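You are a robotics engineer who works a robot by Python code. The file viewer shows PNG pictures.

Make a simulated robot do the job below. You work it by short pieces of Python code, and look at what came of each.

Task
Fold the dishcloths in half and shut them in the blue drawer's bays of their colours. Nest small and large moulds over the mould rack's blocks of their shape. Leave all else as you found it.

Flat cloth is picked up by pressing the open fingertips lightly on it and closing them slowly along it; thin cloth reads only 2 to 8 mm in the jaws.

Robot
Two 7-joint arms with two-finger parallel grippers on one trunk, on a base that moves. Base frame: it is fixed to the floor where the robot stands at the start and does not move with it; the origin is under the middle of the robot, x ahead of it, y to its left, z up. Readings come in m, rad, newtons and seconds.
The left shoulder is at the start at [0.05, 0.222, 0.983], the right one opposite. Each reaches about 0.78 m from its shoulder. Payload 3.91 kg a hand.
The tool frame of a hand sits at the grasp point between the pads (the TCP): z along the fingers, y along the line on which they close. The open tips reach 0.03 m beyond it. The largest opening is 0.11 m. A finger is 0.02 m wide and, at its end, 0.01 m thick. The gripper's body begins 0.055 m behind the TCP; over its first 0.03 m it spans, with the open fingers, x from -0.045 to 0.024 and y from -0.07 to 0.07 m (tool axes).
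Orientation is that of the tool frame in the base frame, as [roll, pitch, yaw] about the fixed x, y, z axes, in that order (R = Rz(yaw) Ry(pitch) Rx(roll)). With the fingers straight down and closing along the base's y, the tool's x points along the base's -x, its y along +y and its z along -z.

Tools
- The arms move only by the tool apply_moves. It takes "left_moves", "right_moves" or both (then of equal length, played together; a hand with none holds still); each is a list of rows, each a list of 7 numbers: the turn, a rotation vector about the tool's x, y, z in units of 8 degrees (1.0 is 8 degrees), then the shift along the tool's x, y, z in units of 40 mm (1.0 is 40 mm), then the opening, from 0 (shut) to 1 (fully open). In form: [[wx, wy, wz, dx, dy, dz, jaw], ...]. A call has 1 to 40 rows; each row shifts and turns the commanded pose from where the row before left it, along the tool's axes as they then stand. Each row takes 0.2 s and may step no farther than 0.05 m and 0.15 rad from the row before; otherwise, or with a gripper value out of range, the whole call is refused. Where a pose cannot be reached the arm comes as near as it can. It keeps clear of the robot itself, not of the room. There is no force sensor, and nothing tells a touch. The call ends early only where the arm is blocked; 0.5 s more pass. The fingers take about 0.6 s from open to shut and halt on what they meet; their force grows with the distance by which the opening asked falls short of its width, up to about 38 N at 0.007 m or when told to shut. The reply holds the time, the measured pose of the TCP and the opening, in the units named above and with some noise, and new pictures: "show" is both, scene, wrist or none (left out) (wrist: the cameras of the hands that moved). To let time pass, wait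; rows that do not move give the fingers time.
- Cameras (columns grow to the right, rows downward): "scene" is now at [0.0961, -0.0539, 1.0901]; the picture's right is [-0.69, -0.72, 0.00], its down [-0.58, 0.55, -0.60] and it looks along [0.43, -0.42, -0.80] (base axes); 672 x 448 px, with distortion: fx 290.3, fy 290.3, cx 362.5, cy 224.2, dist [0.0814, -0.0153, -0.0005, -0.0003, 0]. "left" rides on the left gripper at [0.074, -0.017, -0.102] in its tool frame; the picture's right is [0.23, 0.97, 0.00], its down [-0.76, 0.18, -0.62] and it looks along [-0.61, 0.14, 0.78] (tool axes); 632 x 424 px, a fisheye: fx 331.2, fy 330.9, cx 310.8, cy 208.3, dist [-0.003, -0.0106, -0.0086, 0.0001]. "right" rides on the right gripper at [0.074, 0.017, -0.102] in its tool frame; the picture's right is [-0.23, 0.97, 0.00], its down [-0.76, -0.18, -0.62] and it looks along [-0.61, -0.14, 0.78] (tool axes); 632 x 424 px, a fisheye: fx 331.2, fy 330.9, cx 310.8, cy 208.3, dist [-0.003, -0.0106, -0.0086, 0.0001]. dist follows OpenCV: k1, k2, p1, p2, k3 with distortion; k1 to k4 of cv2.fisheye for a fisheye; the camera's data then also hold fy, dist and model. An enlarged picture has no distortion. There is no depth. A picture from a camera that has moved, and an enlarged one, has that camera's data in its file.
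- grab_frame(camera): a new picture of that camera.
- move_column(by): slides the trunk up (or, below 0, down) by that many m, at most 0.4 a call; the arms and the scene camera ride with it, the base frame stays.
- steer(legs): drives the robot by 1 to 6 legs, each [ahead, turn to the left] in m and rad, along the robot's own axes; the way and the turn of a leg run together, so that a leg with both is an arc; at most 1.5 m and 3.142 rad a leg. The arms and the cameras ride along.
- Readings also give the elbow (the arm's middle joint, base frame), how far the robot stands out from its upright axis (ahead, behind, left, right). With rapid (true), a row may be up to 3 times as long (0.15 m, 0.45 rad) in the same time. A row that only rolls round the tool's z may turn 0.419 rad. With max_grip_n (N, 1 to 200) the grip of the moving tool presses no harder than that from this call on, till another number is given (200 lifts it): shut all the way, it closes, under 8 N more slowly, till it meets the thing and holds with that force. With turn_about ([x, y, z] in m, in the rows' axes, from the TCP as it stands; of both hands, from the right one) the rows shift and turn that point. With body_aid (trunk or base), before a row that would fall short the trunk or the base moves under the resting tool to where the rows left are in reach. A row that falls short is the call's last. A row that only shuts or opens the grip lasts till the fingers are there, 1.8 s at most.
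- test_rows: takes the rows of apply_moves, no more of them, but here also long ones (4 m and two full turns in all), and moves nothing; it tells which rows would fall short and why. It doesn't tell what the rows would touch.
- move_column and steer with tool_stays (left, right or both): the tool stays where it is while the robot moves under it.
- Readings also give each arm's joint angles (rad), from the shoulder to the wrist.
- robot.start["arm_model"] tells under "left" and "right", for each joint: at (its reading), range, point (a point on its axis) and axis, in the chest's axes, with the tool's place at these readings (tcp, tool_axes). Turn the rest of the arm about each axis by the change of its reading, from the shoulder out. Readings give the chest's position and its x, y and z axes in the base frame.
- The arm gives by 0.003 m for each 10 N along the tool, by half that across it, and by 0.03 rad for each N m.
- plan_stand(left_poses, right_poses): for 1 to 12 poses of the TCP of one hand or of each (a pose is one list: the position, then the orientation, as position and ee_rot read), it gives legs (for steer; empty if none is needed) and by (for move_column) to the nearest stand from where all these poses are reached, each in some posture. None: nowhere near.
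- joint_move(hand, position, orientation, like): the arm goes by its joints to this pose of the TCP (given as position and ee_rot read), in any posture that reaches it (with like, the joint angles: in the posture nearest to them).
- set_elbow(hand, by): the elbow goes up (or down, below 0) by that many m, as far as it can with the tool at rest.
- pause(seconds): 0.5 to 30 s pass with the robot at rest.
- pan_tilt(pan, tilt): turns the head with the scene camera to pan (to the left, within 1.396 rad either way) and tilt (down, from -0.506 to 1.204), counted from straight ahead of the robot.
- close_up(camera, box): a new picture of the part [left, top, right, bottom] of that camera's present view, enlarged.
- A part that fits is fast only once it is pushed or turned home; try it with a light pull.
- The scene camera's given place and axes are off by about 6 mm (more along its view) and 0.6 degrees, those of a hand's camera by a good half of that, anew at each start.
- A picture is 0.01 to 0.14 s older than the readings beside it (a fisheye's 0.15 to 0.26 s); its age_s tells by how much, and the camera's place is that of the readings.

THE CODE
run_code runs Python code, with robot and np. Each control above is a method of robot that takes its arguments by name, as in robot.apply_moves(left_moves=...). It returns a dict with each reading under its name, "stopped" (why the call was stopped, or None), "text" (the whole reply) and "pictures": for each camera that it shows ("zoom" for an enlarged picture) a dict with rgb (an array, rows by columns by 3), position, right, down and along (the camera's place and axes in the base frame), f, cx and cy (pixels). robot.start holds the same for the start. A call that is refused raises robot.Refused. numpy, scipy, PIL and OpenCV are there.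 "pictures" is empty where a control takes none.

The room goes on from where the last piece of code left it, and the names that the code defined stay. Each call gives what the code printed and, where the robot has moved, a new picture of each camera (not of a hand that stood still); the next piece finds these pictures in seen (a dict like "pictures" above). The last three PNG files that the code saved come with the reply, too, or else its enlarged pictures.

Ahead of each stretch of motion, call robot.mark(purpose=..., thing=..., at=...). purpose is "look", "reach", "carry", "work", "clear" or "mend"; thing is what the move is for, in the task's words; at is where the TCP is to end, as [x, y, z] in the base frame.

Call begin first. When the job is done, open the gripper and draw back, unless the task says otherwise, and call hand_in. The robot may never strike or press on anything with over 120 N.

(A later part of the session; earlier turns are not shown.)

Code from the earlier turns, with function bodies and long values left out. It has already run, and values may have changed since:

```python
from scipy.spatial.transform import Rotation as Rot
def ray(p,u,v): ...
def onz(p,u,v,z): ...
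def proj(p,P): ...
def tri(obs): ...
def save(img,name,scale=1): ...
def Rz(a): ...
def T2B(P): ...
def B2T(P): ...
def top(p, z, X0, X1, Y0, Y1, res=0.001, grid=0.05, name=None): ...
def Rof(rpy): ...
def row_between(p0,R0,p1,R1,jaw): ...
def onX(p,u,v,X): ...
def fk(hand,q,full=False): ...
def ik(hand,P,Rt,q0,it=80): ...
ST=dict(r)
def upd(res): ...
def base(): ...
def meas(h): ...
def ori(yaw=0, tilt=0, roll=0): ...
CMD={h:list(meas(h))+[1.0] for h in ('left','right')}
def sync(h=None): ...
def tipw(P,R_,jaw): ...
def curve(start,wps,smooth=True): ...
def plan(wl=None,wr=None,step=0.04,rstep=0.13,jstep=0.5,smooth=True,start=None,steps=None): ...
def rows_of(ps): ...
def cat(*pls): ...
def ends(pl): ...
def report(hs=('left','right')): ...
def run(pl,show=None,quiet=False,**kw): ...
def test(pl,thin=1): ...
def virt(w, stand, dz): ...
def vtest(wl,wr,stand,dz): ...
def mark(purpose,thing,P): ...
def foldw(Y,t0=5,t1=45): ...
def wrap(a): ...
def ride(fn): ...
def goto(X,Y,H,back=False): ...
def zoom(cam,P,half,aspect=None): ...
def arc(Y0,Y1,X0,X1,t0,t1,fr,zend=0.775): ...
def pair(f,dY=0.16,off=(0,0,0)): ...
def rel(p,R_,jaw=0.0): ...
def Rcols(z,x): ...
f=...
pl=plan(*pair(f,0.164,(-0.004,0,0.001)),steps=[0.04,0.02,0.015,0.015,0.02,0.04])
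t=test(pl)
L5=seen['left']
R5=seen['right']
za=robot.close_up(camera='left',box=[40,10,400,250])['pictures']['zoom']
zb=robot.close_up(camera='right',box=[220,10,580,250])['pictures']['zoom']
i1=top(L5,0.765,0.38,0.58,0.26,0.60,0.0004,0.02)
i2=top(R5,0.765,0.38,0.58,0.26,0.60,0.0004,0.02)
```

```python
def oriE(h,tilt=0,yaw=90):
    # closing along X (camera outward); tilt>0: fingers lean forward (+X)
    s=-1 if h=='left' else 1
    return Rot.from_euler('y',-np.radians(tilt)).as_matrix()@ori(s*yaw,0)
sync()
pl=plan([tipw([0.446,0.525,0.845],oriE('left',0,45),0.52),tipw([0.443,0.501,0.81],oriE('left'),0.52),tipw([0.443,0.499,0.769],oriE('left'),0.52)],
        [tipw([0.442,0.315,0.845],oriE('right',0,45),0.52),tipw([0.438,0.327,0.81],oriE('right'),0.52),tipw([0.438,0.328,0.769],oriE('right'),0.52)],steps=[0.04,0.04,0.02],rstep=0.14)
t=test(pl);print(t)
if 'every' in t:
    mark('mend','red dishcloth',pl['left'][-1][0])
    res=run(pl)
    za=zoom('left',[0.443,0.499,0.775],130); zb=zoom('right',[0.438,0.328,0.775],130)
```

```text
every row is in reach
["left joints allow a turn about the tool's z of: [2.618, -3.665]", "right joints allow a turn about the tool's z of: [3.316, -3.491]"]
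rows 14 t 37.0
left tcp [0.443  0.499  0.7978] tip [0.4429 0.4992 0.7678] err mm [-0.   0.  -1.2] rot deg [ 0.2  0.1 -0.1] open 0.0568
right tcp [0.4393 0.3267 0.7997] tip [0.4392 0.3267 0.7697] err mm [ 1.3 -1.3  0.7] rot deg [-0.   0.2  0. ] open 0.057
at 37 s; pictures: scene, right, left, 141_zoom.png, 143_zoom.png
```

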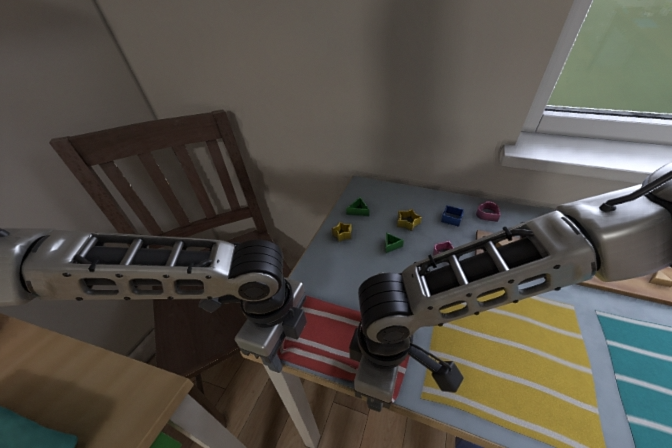

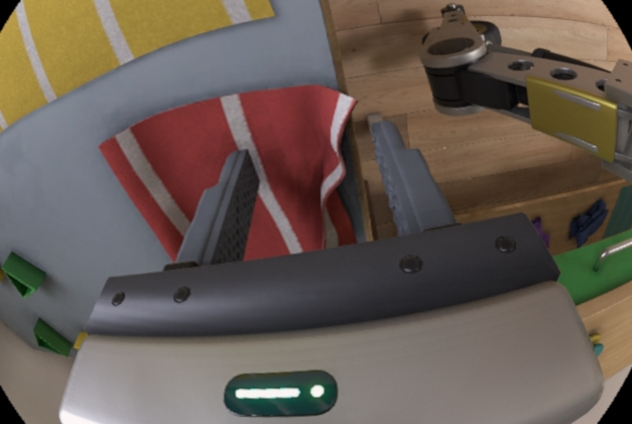

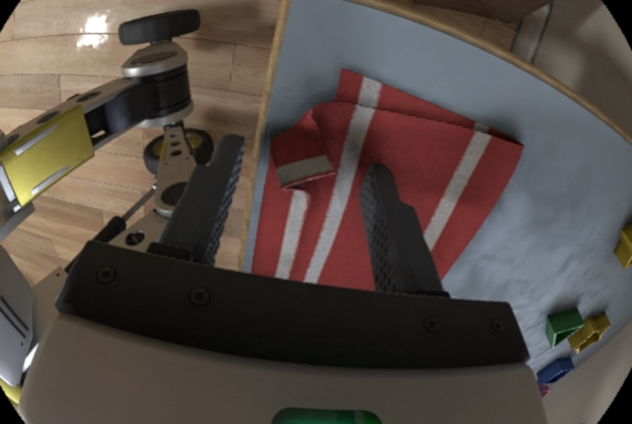

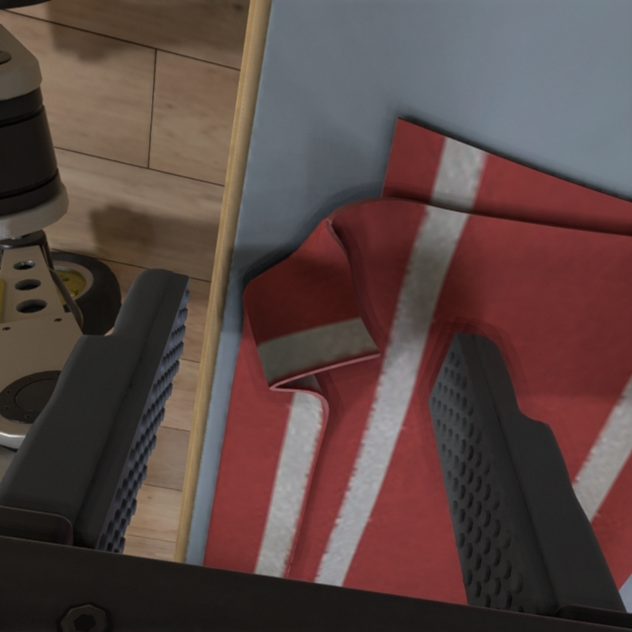

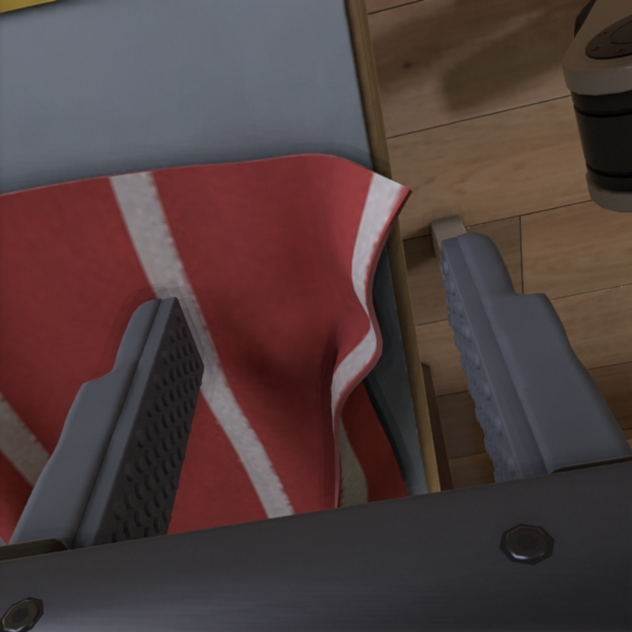

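```python
print([B2T(onz(za,u,v,z)) for u,v in [(272,385),(380,352),(325,410)] for z in (0.782,0.79)])
print([B2T(onz(zb,u,v,z)) for u,v in [(410,190),(380,345),(335,430)] for z in (0.785,0.792)])
pl=plan([tipw([0.439,0.501,0.7695],oriE('left'),0.0)],[tipw([0.436,0.329,0.7685],oriE('right'),0.0)],jstep=0.1)
for h in pl: pl[h]+= [pl[h][-1]]
res=run(pl)
za=zoom('left',[0.443,0.499,0.775],130); zb=zoom('right',[0.438,0.328,0.775],130)
```

```text
[array([0.4345, 0.4905, 0.782 ]), array([0.434 , 0.4961, 0.79  ]), array([0.4543, 0.5034, 0.782 ]), array([0.4525, 0.5081, 0.79  ]), array([0.4467, 0.4866, 0.782 ]), array([0.4454, 0.4925, 0.79  ])]
[array([0.4144, 0.2965, 0.785 ]), array([0.4149, 0.2939, 0.792 ]), array([0.4245, 0.3263, 0.785 ]), array([0.4244, 0.3218, 0.792 ]), array([0.4377, 0.3458, 0.785 ]), array([0.4368, 0.3401, 0.792 ])]
["left joints allow a turn about the tool's z of: [2.618, -3.665]", "right joints allow a turn about the tool's z of: [3.316, -3.491]"]
rows 7 t 44.4
left tcp [0.4386 0.5033 0.7991] tip [0.4385 0.5035 0.7691] err mm [-0.4  2.3 -0.4] rot deg [ 0.2  0.1 -0.1] open 0.0022
right tcp [0.4374 0.3272 0.7983] tip [0.4373 0.3272 0.7683] err mm [ 1.4 -1.8 -0.2] rot deg [-0.   0.1  0.1] open 0.0015
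at 44 s; pictures: scene, right, left, 147_zoom.png, 149_zoom.png
```

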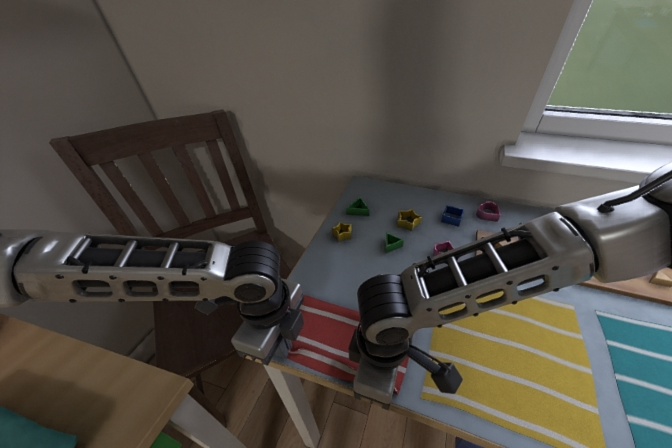

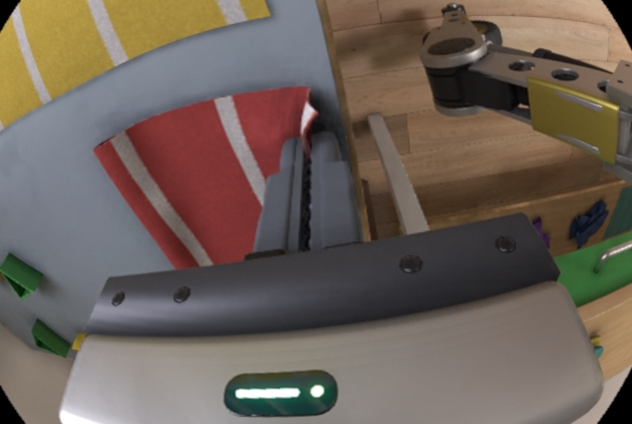

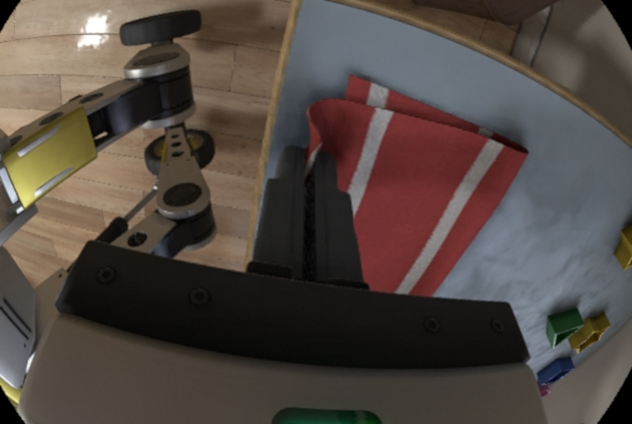

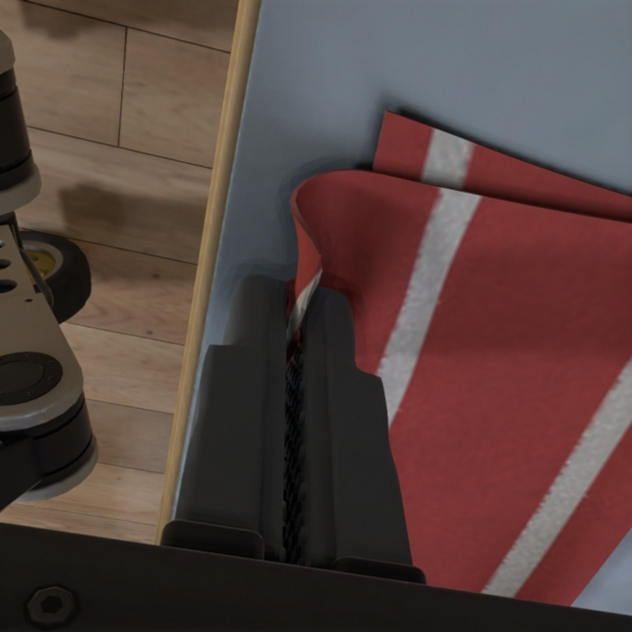

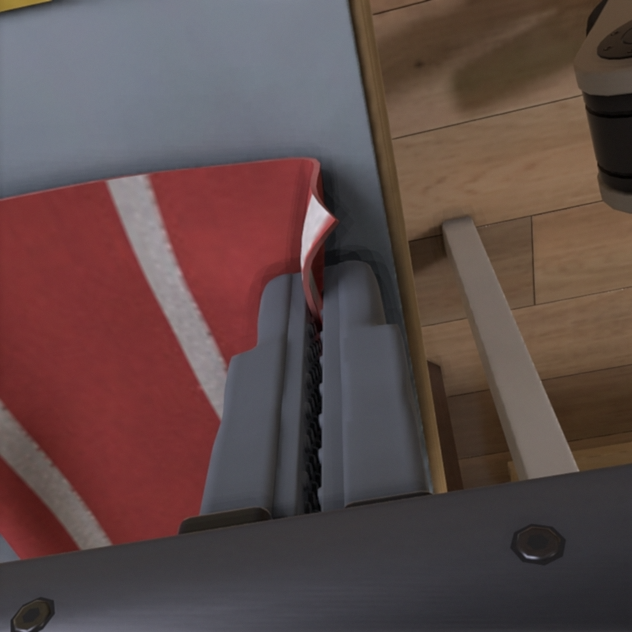

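```python
def pairE(f,dY,off=(0,0,0)):
    return [tipw([x,y,z],oriE('left',t),j) for x,y,z,t,j in f],[tipw(np.array([x,y-dY,z])+off,oriE('right',t),j) for x,y,z,t,j in f]
f1=[(0.462,0.503,0.808,15,0),(0.52,0.504,0.85,12,0),(0.58,0.505,0.858,0,0),(0.635,0.505,0.825,-12,0),(0.648,0.505,0.805,-15,0)]
f2=[(0.61,0.505,0.838,-8,0),(0.572,0.506,0.85,5,0),(0.53,0.507,0.837,28,0),(0.495,0.508,0.806,48,0),(0.480,0.508,0.782,60,0)]
p1=plan(*pairE(f1,0.178,(-0.002,0,0)),step=0.025); p2=plan(*pairE(f2,0.178,(-0.003,0,0)),step=0.022,start=ends(p1))
t=test(cat(p1,p2));print(t)
if 'every' in t:
    mark('mend','red dishcloth',p2['left'][-1][0])
    res=run(p1)
```

```text
every row is in reach
["left joints allow a turn about the tool's z of: [1.571, -4.363]", "right joints allow a turn about the tool's z of: [3.84, -2.269]"]
rows 12 t 47.5
left tcp [0.655  0.5033 0.832 ] tip [0.6474 0.5036 0.803 ] err mm [-0.7 -1.7 -2. ] rot deg [ 0.5 -0.2 -0.1] open 0.0022
right tcp [0.6549 0.3263 0.8337] tip [0.6471 0.3264 0.8047] err mm [ 1.1 -0.7 -0.3] rot deg [ 0.2 -0.   0.3] open 0.0015
at 48 s; pictures: scene, right, left
```

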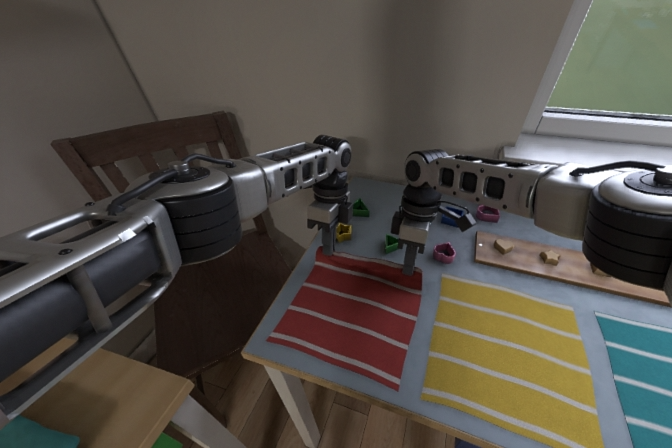

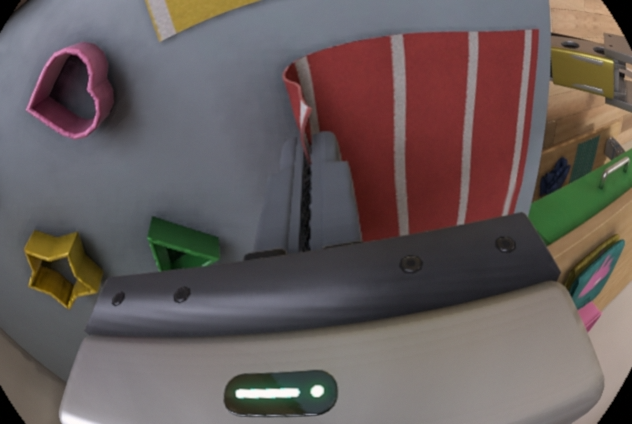

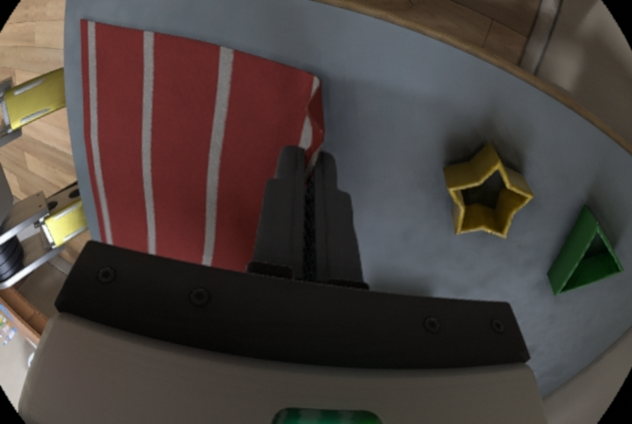

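```python
L6=seen['left'];R6=seen['right'];S6=seen['scene']
print('L',[B2T(onz(L6,u,v,0.762))[:2] for u,v in [(81,19),(149,31),(227,47),(211,260)]])
print('R',[B2T(onz(R6,u,v,0.762))[:2] for u,v in [(538,29),(474,31),(397,34),(404,232)]])
print('S',[B2T(onz(S6,u,v,0.762))[:2] for u,v in [(266,339),(399,391),(297,285),(416,318)]])
```

```text
L [array([0.4457, 0.5445]), array([0.5203, 0.5389]), array([0.5795, 0.5368]), array([0.5812, 0.359 ])]
R [array([0.4425, 0.2966]), array([0.5134, 0.2944]), array([0.5723, 0.2891]), array([0.581 , 0.4417])]
S [array([0.4497, 0.5452]), array([0.4391, 0.294 ]), array([0.5724, 0.5461]), array([0.5734, 0.2889])]
at 48 s; pictures: none, as the robot has not moved
```

```python
f2=[(0.612,0.505,0.838,-8,0),(0.576,0.506,0.85,5,0),(0.534,0.507,0.837,28,0),(0.499,0.508,0.806,48,0),(0.483,0.509,0.782,60,0)]
p2=plan(*pairE(f2,0.178,(-0.003,0,0)),step=0.022)
mark('work','red dishcloth',p2['left'][-1][0])
res=run(p2)
za=zoom('left',[0.48,0.51,0.775],140); zb=zoom('right',[0.48,0.33,0.775],140);zc=zoom('scene',[0.50,0.42,0.77],110)
```

```text
["left joints allow a turn about the tool's z of: [3.665, -4.887]", "right joints allow a turn about the tool's z of: [2.967, -4.189]"]
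rows 12 t 50.7
left tcp [0.455  0.5092 0.7951] tip [0.4809 0.5093 0.78  ] err mm [-2.   0.2 -1.9] rot deg [ 0.2  0.1 -0.1] open 0.0022
right tcp [0.4567 0.3311 0.7993] tip [0.4828 0.3311 0.7844] err mm [2.7 0.1 2.3] rot deg [-0.1 -0.3  0.1] open 0.0015
at 51 s; pictures: scene, right, left, 156_zoom.png, 158_zoom.png, 160_zoom.png
```

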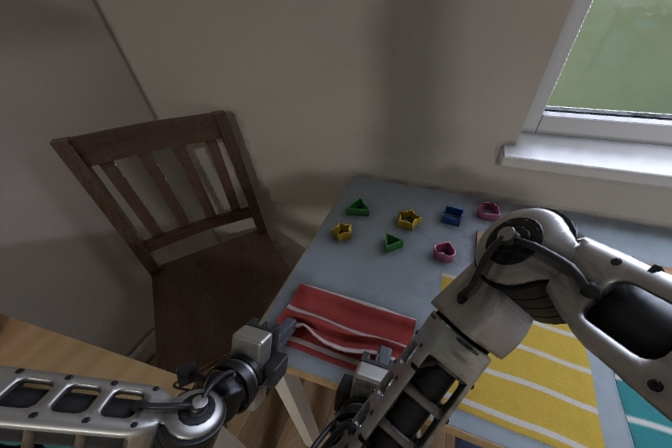

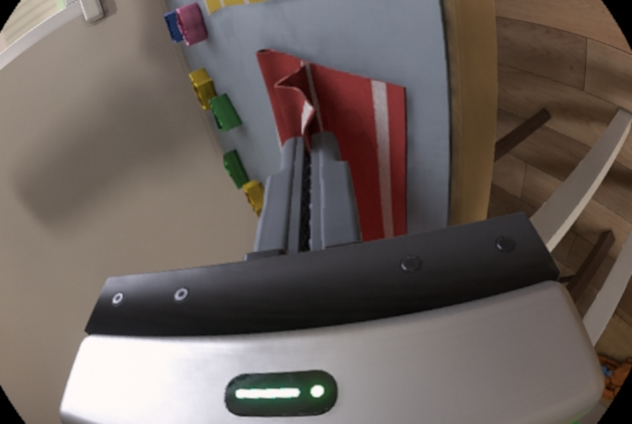

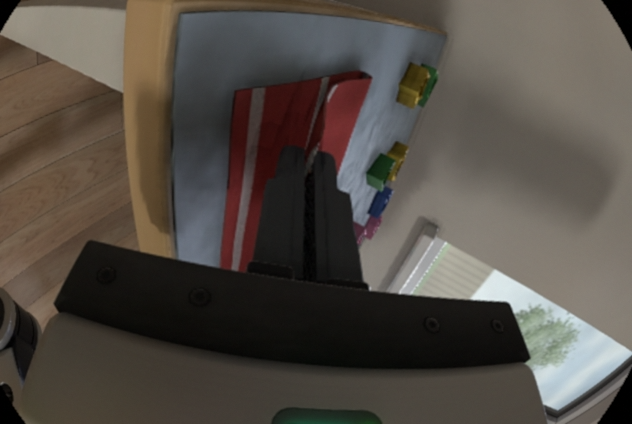

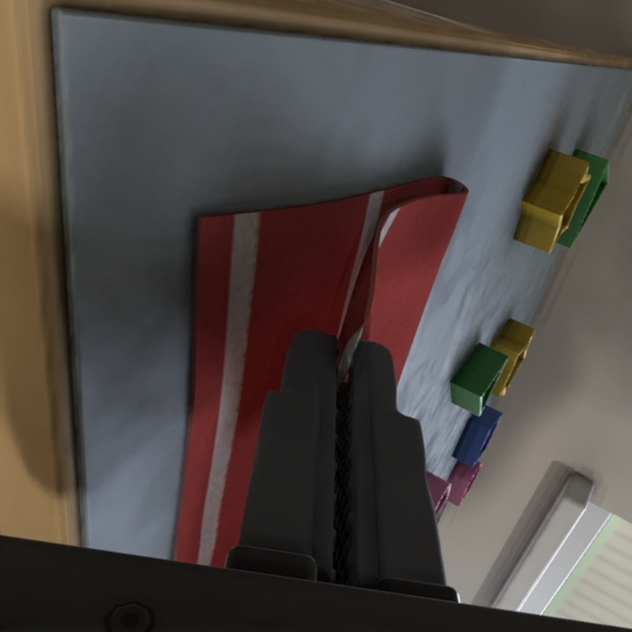

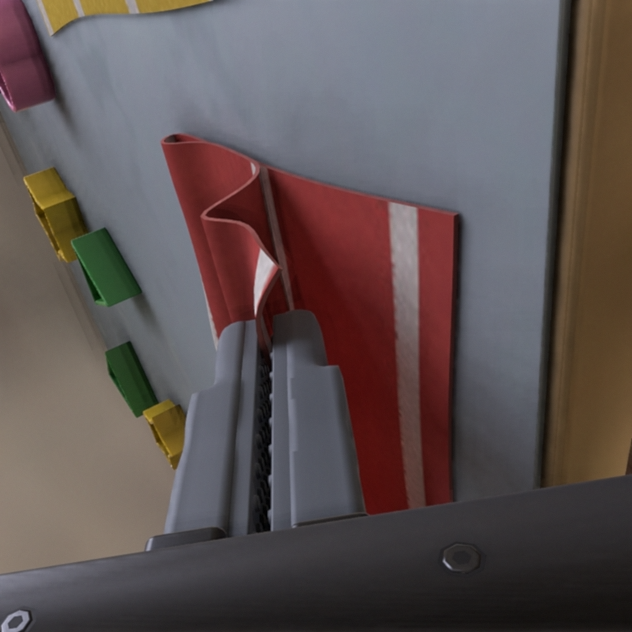

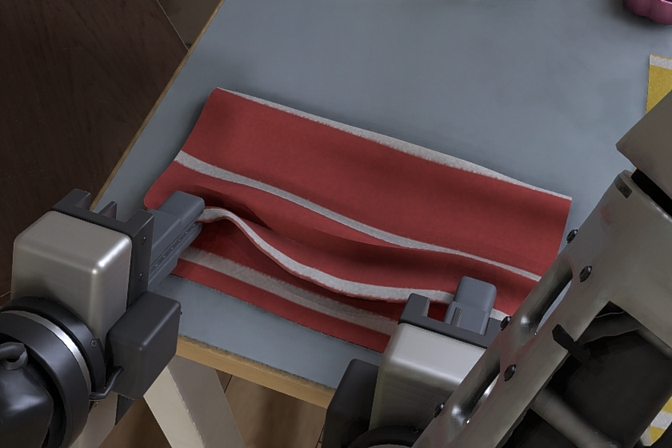

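```python
p1=plan(*pairE([(0.464,0.513,0.780,60,0)],0.186,(-0.006,0,-0.003)),step=0.01)
t=test(p1);print(t)
if 'every' in t:
    res=run(p1)
    za=zoom('left',[0.47,0.51,0.775],140); zb=zoom('right',[0.47,0.33,0.775],140);zc=zoom('scene',[0.50,0.42,0.77],110)
    p2=plan(*pairE([(0.461,0.513,0.783,60,0.12)],0.186,(-0.006,0,-0.003)),jstep=0.07)
    p3=plan(*pairE([(0.435,0.513,0.797,55,0.15),(0.425,0.513,0.83,35,0.3),(0.45,0.513,0.87,10,0.46)],0.186,(-0.004,0,0)),step=0.02,start=ends(p2))
    print(test(cat(p2,p3)))
```

```text
every row is in reach
["left joints allow a turn about the tool's z of: [3.665, -5.061]", "right joints allow a turn about the tool's z of: [1.92, -4.189]"]
rows 3 t 51.9
left tcp [0.4375 0.5131 0.7941] tip [0.4635 0.5131 0.7791] err mm [-0.5  0.1 -0.9] rot deg [ 0.3  0.1 -0.4] open 0.0022
right tcp [0.4328 0.3265 0.7924] tip [0.4587 0.3265 0.7774] err mm [ 0.7 -0.5  0.4] rot deg [-0.  0.  0.] open 0.0015
right hand would fall short: row 3 (row 3: the arm would meet the robot's body; short by 0.018 m and 0.052 rad; another posture of the arm reaches the last pose; with body_aid the robot looks for a place from which the rows are in reach)
at 52 s; pictures: scene, right, left, 165_zoom.png, 167_zoom.png, 169_zoom.png
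```

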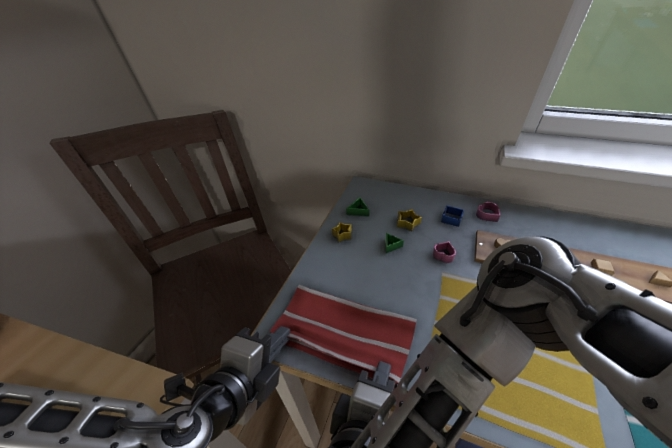

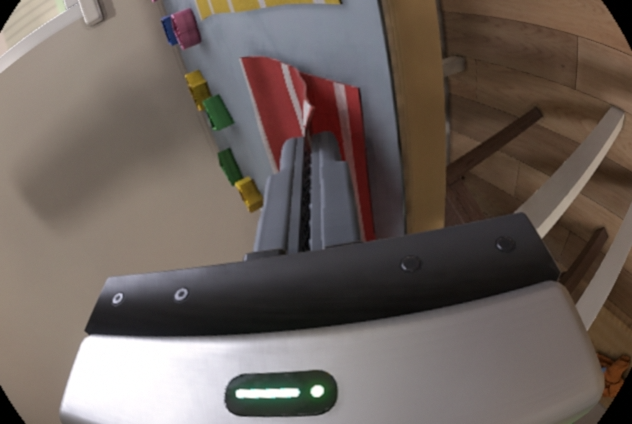

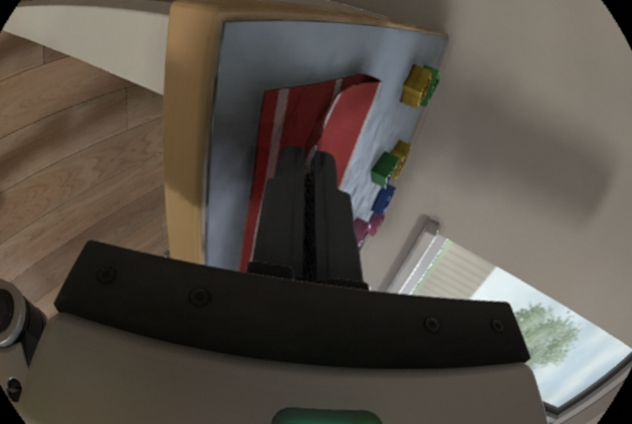

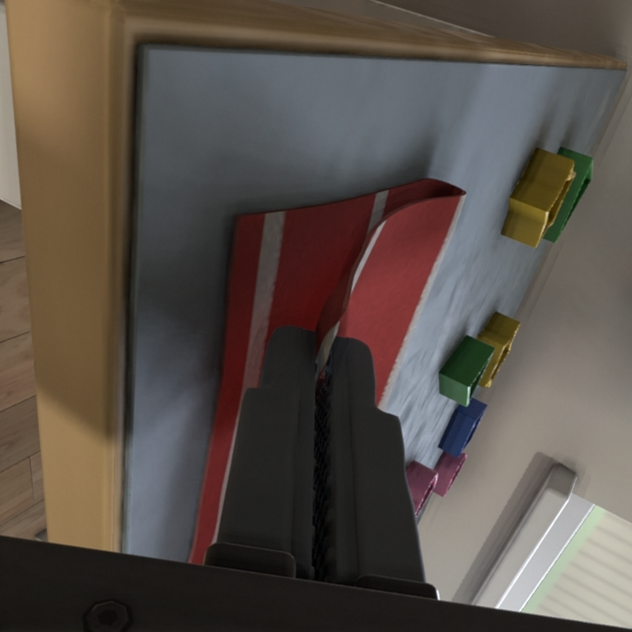

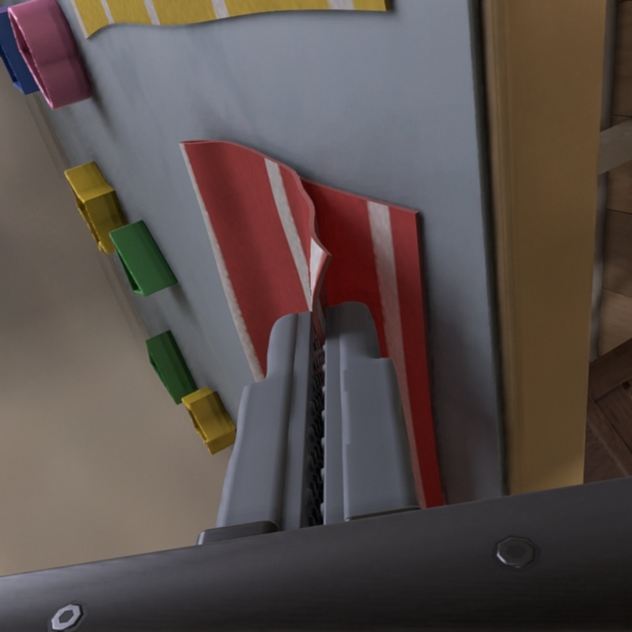

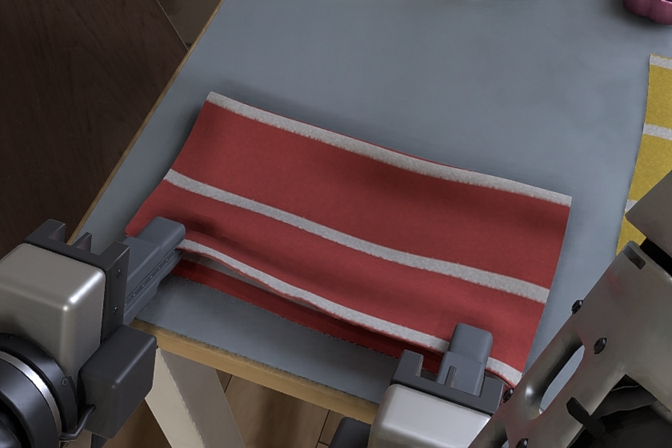

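```python
ok=None
for f3 in ([(0.442,0.513,0.787,48,0.15),(0.428,0.513,0.80,36,0.2),(0.43,0.513,0.835,18,0.35),(0.46,0.513,0.87,0,0.46)],[(0.445,0.513,0.785,45,0.15),(0.432,0.513,0.795,30,0.2),(0.435,0.513,0.835,12,0.35),(0.46,0.513,0.87,0,0.46)]):
    p3=plan(*pairE(f3,0.186,(-0.004,0,0)),step=0.02,start=ends(p2))
    t=test(cat(p2,p3));print(t)
    if 'every' in t: ok=p3;break
if ok:
    mark('clear','red dishcloth',ok['left'][-1][0])
    res=run(cat(p2,ok))
    za=zoom('left',[0.50,0.47,0.765],140); zb=zoom('right',[0.50,0.36,0.765],140)
```

```text
every row is in reach
["left joints allow a turn about the tool's z of: [2.443, -3.491]", "right joints allow a turn about the tool's z of: [2.793, -3.316]"]
rows 11 t 54.6
left tcp [0.4589 0.5123 0.8986] tip [0.4589 0.5125 0.8686] err mm [-1.1 -0.7 -1.4] rot deg [ 0.2 -0.  -0.1] open 0.0502
right tcp [0.4586 0.3266 0.9006] tip [0.4584 0.3268 0.8706] err mm [ 2.6 -0.4  0.6] rot deg [0.3 0.3 0.5] open 0.051
at 55 s; pictures: scene, right, left, 175_zoom.png, 177_zoom.png
```

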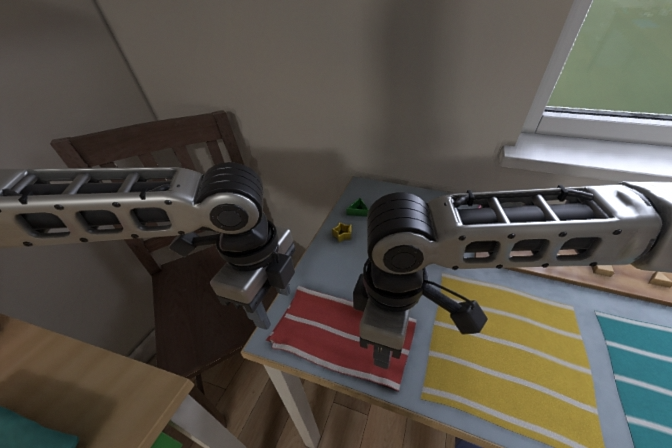

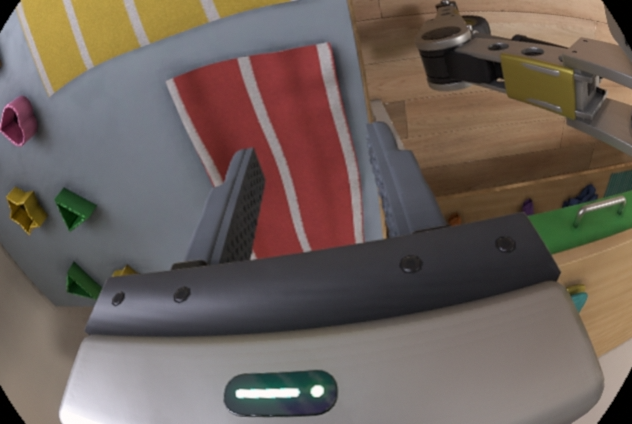

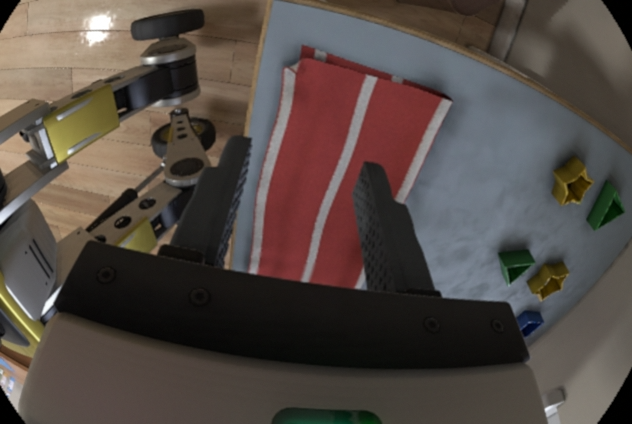

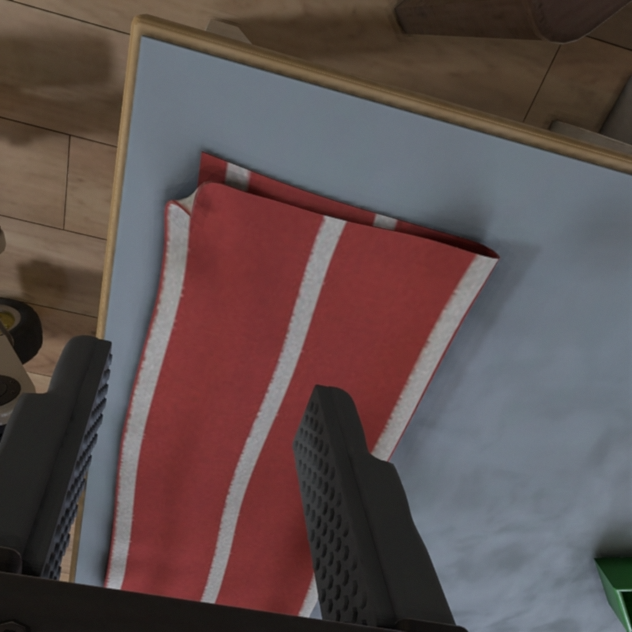

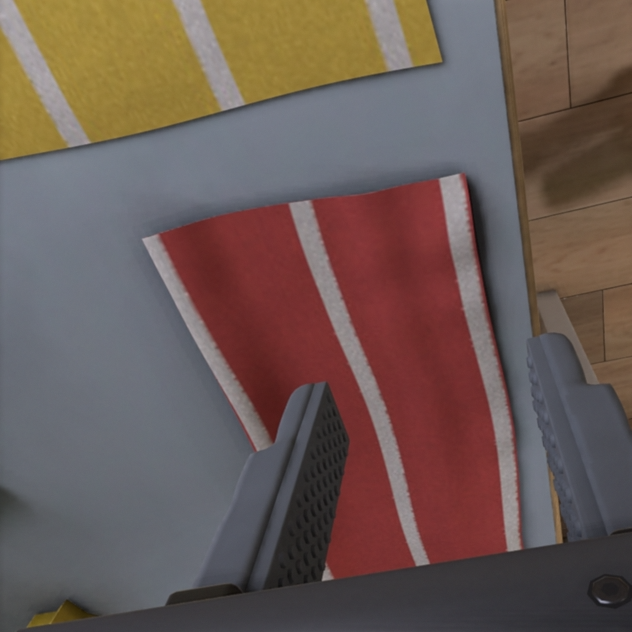

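```python
L7=seen['left'];R7=seen['right']
mark('reach','yellow dishcloth',[0.574,0.235,0.79])
res=ride(lambda:robot.steer(legs=[[0,float(np.radians(-20))]])); print(base()); report()
S8=res['pictures']['scene']
top(S8,0.762,0.40,0.76,-0.1,0.36,0.0005,0.02,'a.png')
```

```text
[ 0.1414  0.2656 -8.1565]
left tcp [0.5255 0.3869 0.8979] tip [0.5256 0.387  0.8679] err mm [0. 0. 0.] rot deg [0. 0. 0.] open 0.0502
right tcp [0.4595 0.2129 0.8986] tip [0.4594 0.2131 0.8686] err mm [0. 0. 0.] rot deg [0. 0. 0.] open 0.051
at 56 s; pictures: scene, right, left, a.png
```

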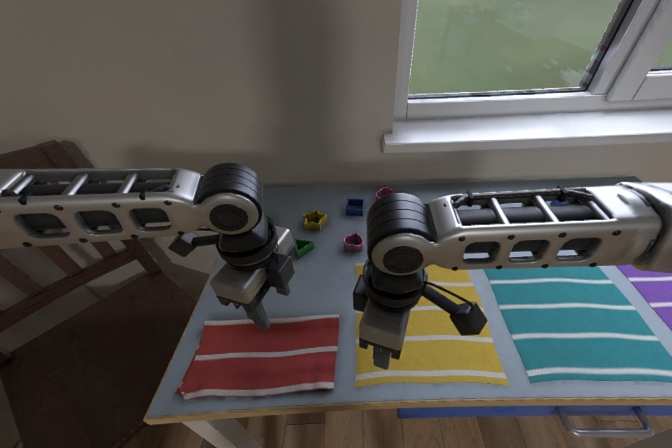

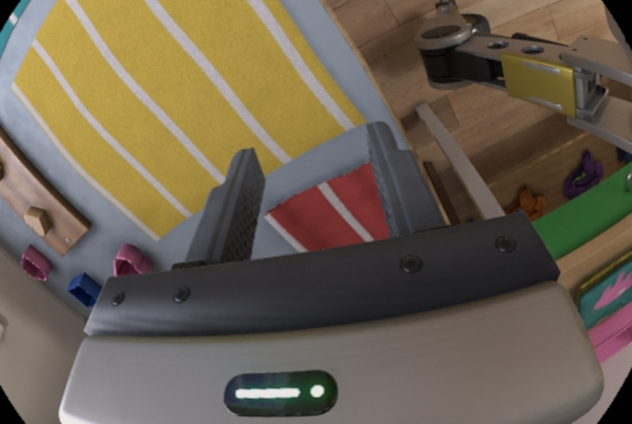

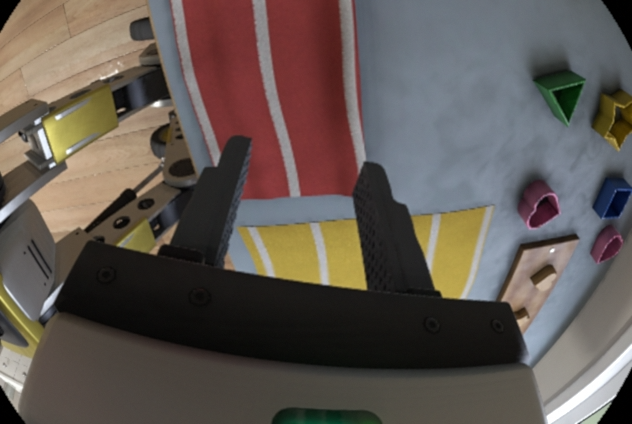

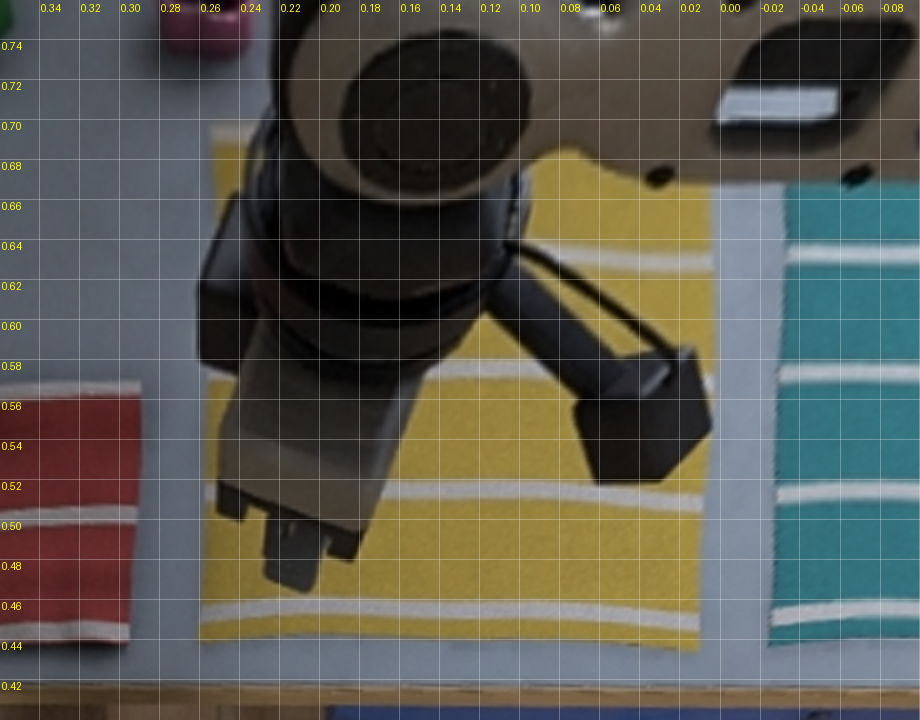

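```python
L8=seen['left'];R8=seen['right']
print('L',[B2T(onz(L8,u,v,0.762))[:2] for u,v in [(239,227),(494,206)]])
print('R',[B2T(onz(R8,u,v,0.762))[:2] for u,v in [(369,122),(158,241),(12,87)]])
JO=0.48
pl=plan([tipw([0.56,0.29,0.85],oriE('left',0,98),JO),tipw([0.574,0.238,0.80],oriE('left'),JO)],
        [tipw([0.53,0.09,0.85],oriE('right',0,82),JO),tipw([0.572,0.022,0.80],oriE('right'),JO)],step=0.04)
t=test(pl);print(t)
if 'every' in t:
    res=run(pl)
    La=robot.grab_frame(camera='left')['pictures']['left'];Ra=robot.grab_frame(camera='right')['pictures']['right']
    top(La,0.762,0.42,0.73,0.15,0.30,0.0005,0.02,'a.png');top(Ra,0.762,0.42,0.73,-0.04,0.11,0.0005,0.02,'b.png')
```

```text
L [array([0.44 , 0.261]), array([0.6986, 0.2551])]
R [array([0.4369, 0.2626]), array([0.6884, 0.2565]), array([0.6864, 0.0164])]
every row is in reach
["left joints allow a turn about the tool's z of: [2.793, -3.84]", "right joints allow a turn about the tool's z of: [3.84, -2.269]"]
rows 6 t 58.3
left tcp [0.5742 0.2395 0.8312] tip [0.5742 0.2394 0.8012] err mm [0.2 1.5 1.2] rot deg [-0.1 -0.1 -0. ] open 0.0526
right tcp [0.5712 0.0208 0.8299] tip [0.5713 0.0207 0.7999] err mm [-0.8 -1.2 -0.1] rot deg [-0.1 -0.1 -0. ] open 0.0524
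at 58 s; pictures: scene, right, left, a.png, b.png
```

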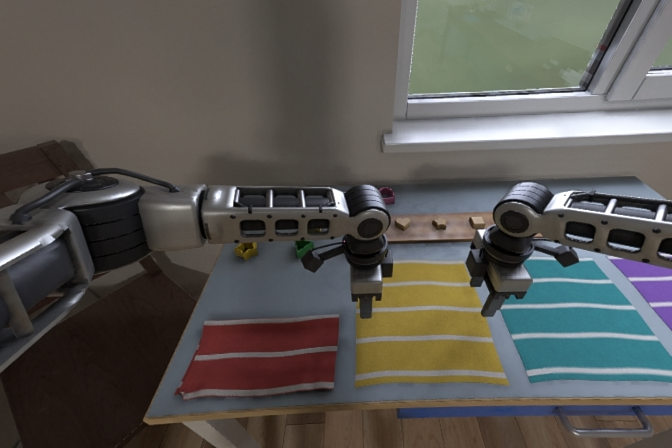

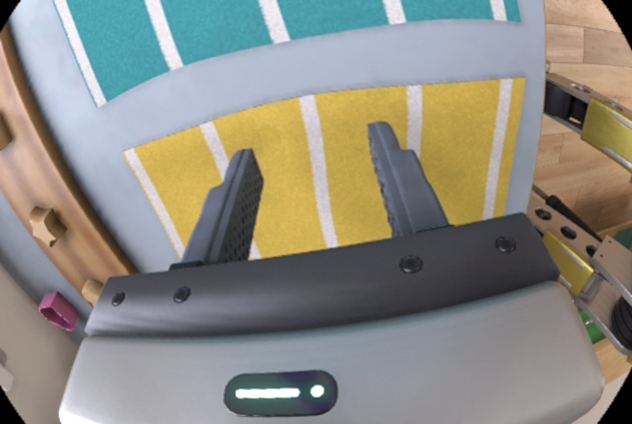

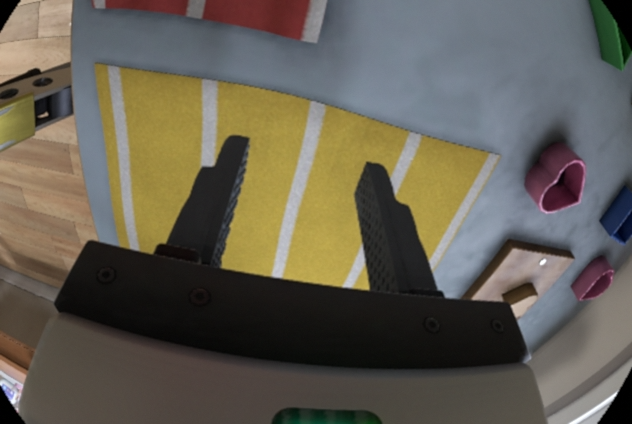

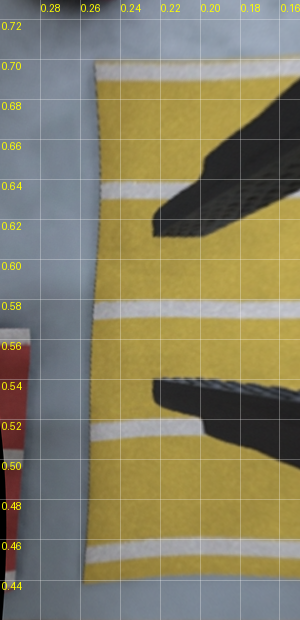

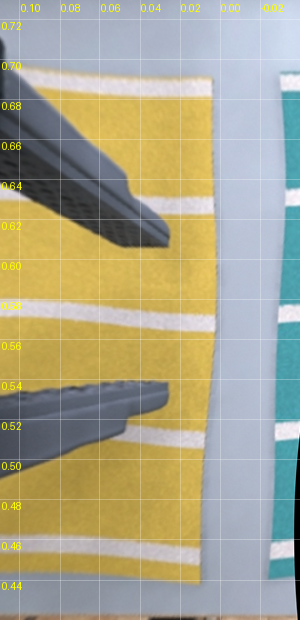

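```python
ZP=0.7598
def pinchE(PL,PR):
    p1=plan([tipw([*PL,0.772],oriE('left'),JO),tipw([*PL,ZP],oriE('left'),JO)],[tipw([*PR,0.772],oriE('right'),JO),tipw([*PR,ZP],oriE('right'),JO)],steps=[0.02,0.008])
    run(p1)
    p2=plan([tipw([*PL,ZP],oriE('left'),0)],[tipw([*PR,ZP],oriE('right'),0)],jstep=0.1)
    return run(p2)
res=pinchE([0.568,0.236],[0.566,0.026])
```

```text
["left joints allow a turn about the tool's z of: [2.793, -3.84]", "right joints allow a turn about the tool's z of: [3.84, -2.269]"]
rows 3 t 59.2
left tcp [0.5677 0.2376 0.7916] tip [0.5677 0.2376 0.7616] err mm [-0.3  1.6  1.8] rot deg [-0.1 -0.1  0. ] open 0.0526
right tcp [0.5657 0.0256 0.7918] tip [0.5658 0.0255 0.7618] err mm [-0.3 -0.4  2. ] rot deg [-0.1 -0.2 -0.3] open 0.0524
["left joints allow a turn about the tool's z of: [2.793, -3.84]", "right joints allow a turn about the tool's z of: [3.84, -2.269]"]
rows 5 t 70.4
left tcp [0.5674 0.237  0.7912] tip [0.5674 0.237  0.7612] err mm [-0.6  1.   1.4] rot deg [ 0. -0.  0.] open 0.0026
right tcp [0.5643 0.0258 0.791 ] tip [0.5644 0.0258 0.761 ] err mm [-1.7 -0.2  1.2] rot deg [-0.1 -0.1 -0.3] open 0.0029
at 70 s; pictures: scene, right, left
```

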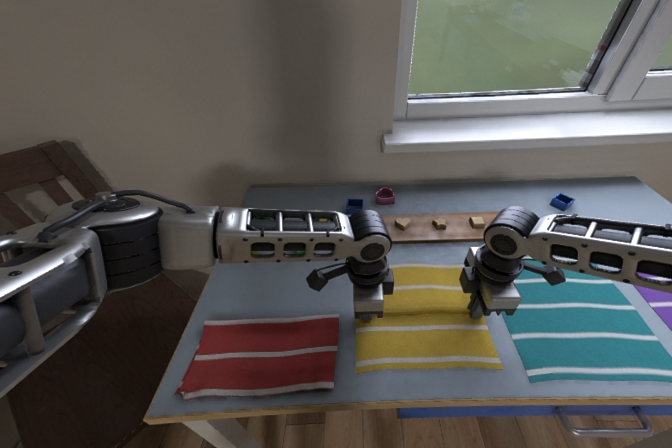

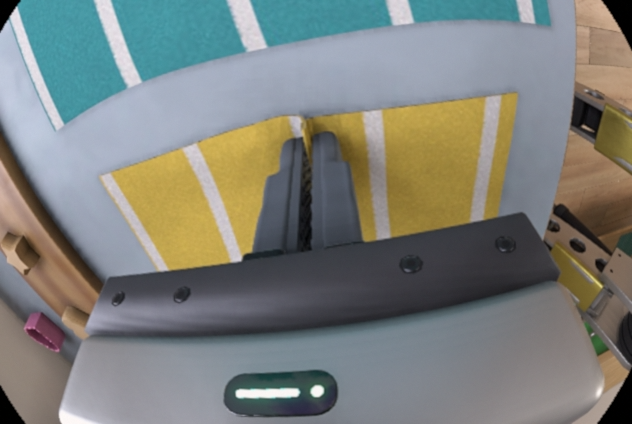

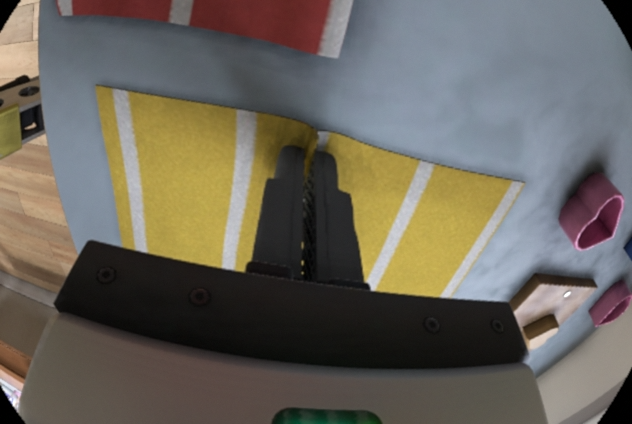

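```python
pl=plan([tipw([0.572,0.237,0.82],oriE('left'),0),tipw([0.585,0.238,0.878],oriE('left',5),0)],[tipw([0.570,0.025,0.82],oriE('right'),0),tipw([0.584,0.024,0.878],oriE('right',5),0)],step=0.024)
mark('work','yellow dishcloth',[0.45,0.238,0.795])
res=run(pl)
zc=zoom('scene',[0.57,0.13,0.81],110)
```

```text
["left joints allow a turn about the tool's z of: [2.793, -3.316]", "right joints allow a turn about the tool's z of: [3.665, -2.269]"]
rows 5 t 71.9
left tcp [0.5821 0.2386 0.9094] tip [0.5847 0.2384 0.8795] err mm [-0.3  0.6  1.5] rot deg [-0.3  0.1  0. ] open 0.0026
right tcp [0.5816 0.0257 0.9093] tip [0.5842 0.0257 0.8794] err mm [0.3 1.7 1.4] rot deg [ 0.1  0.1 -0.1] open 0.0029
at 72 s; pictures: scene, right, left, 191_zoom.png
```

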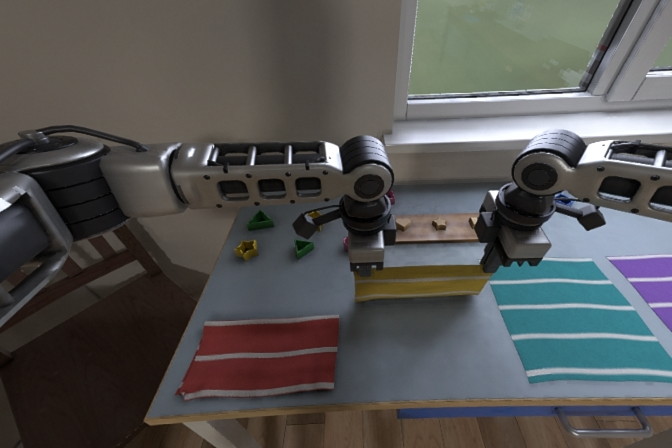

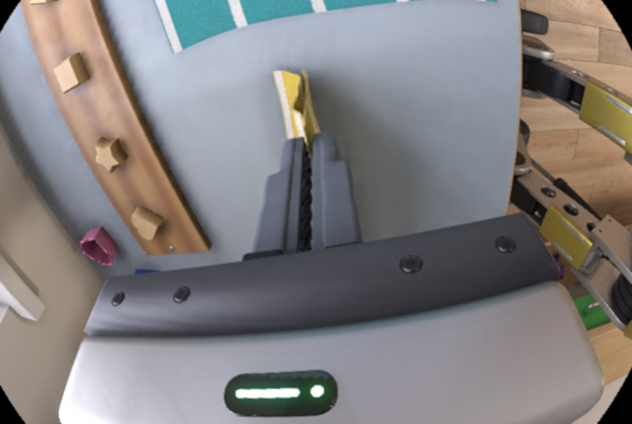

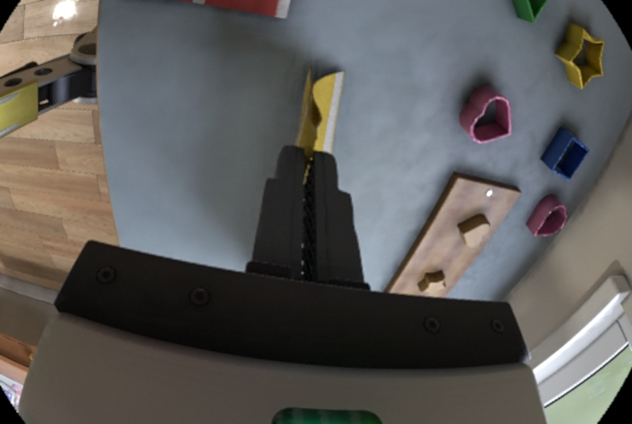

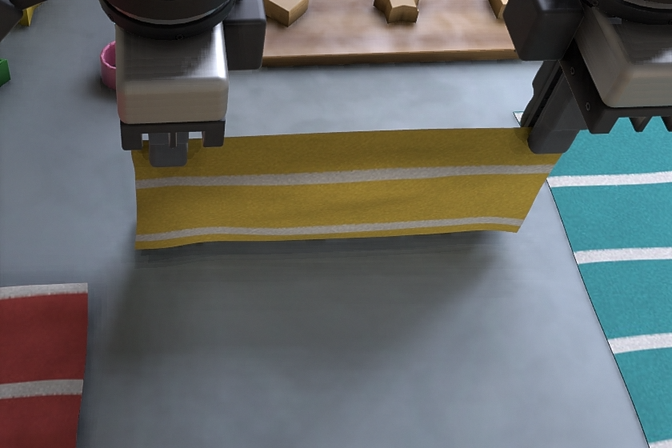

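```python
f=[(0.555,0.238,0.860,15,0),(0.512,0.238,0.820,36,0),(0.478,0.238,0.787,52,0),(0.464,0.238,0.779,57,0)]
pl=plan(*pairE(f,0.214,(-0.001,0,0)),step=0.02)
t=test(pl);print(t)
if 'every' in t:
    res=run(pl)
    za=zoom('left',[0.49,0.24,0.775],140); zb=zoom('right',[0.49,0.03,0.775],140);zc=zoom('scene',[0.51,0.13,0.77],110)
```

```text
every row is in reach
["left joints allow a turn about the tool's z of: [4.189, -2.967]", "right joints allow a turn about the tool's z of: [4.887, -3.665]"]
rows 10 t 77.1
left tcp [0.4389 0.2396 0.7958] tip [0.464  0.2395 0.7794] err mm [0.1 1.6 0.5] rot deg [-0.3  0.1 -0.1] open 0.0026
right tcp [0.4373 0.0255 0.7966] tip [0.4625 0.0256 0.7803] err mm [-0.5  1.5  1.3] rot deg [ 0.2 -0.1  0.1] open 0.0029
at 77 s; pictures: scene, right, left, 196_zoom.png, 198_zoom.png, 200_zoom.png
```

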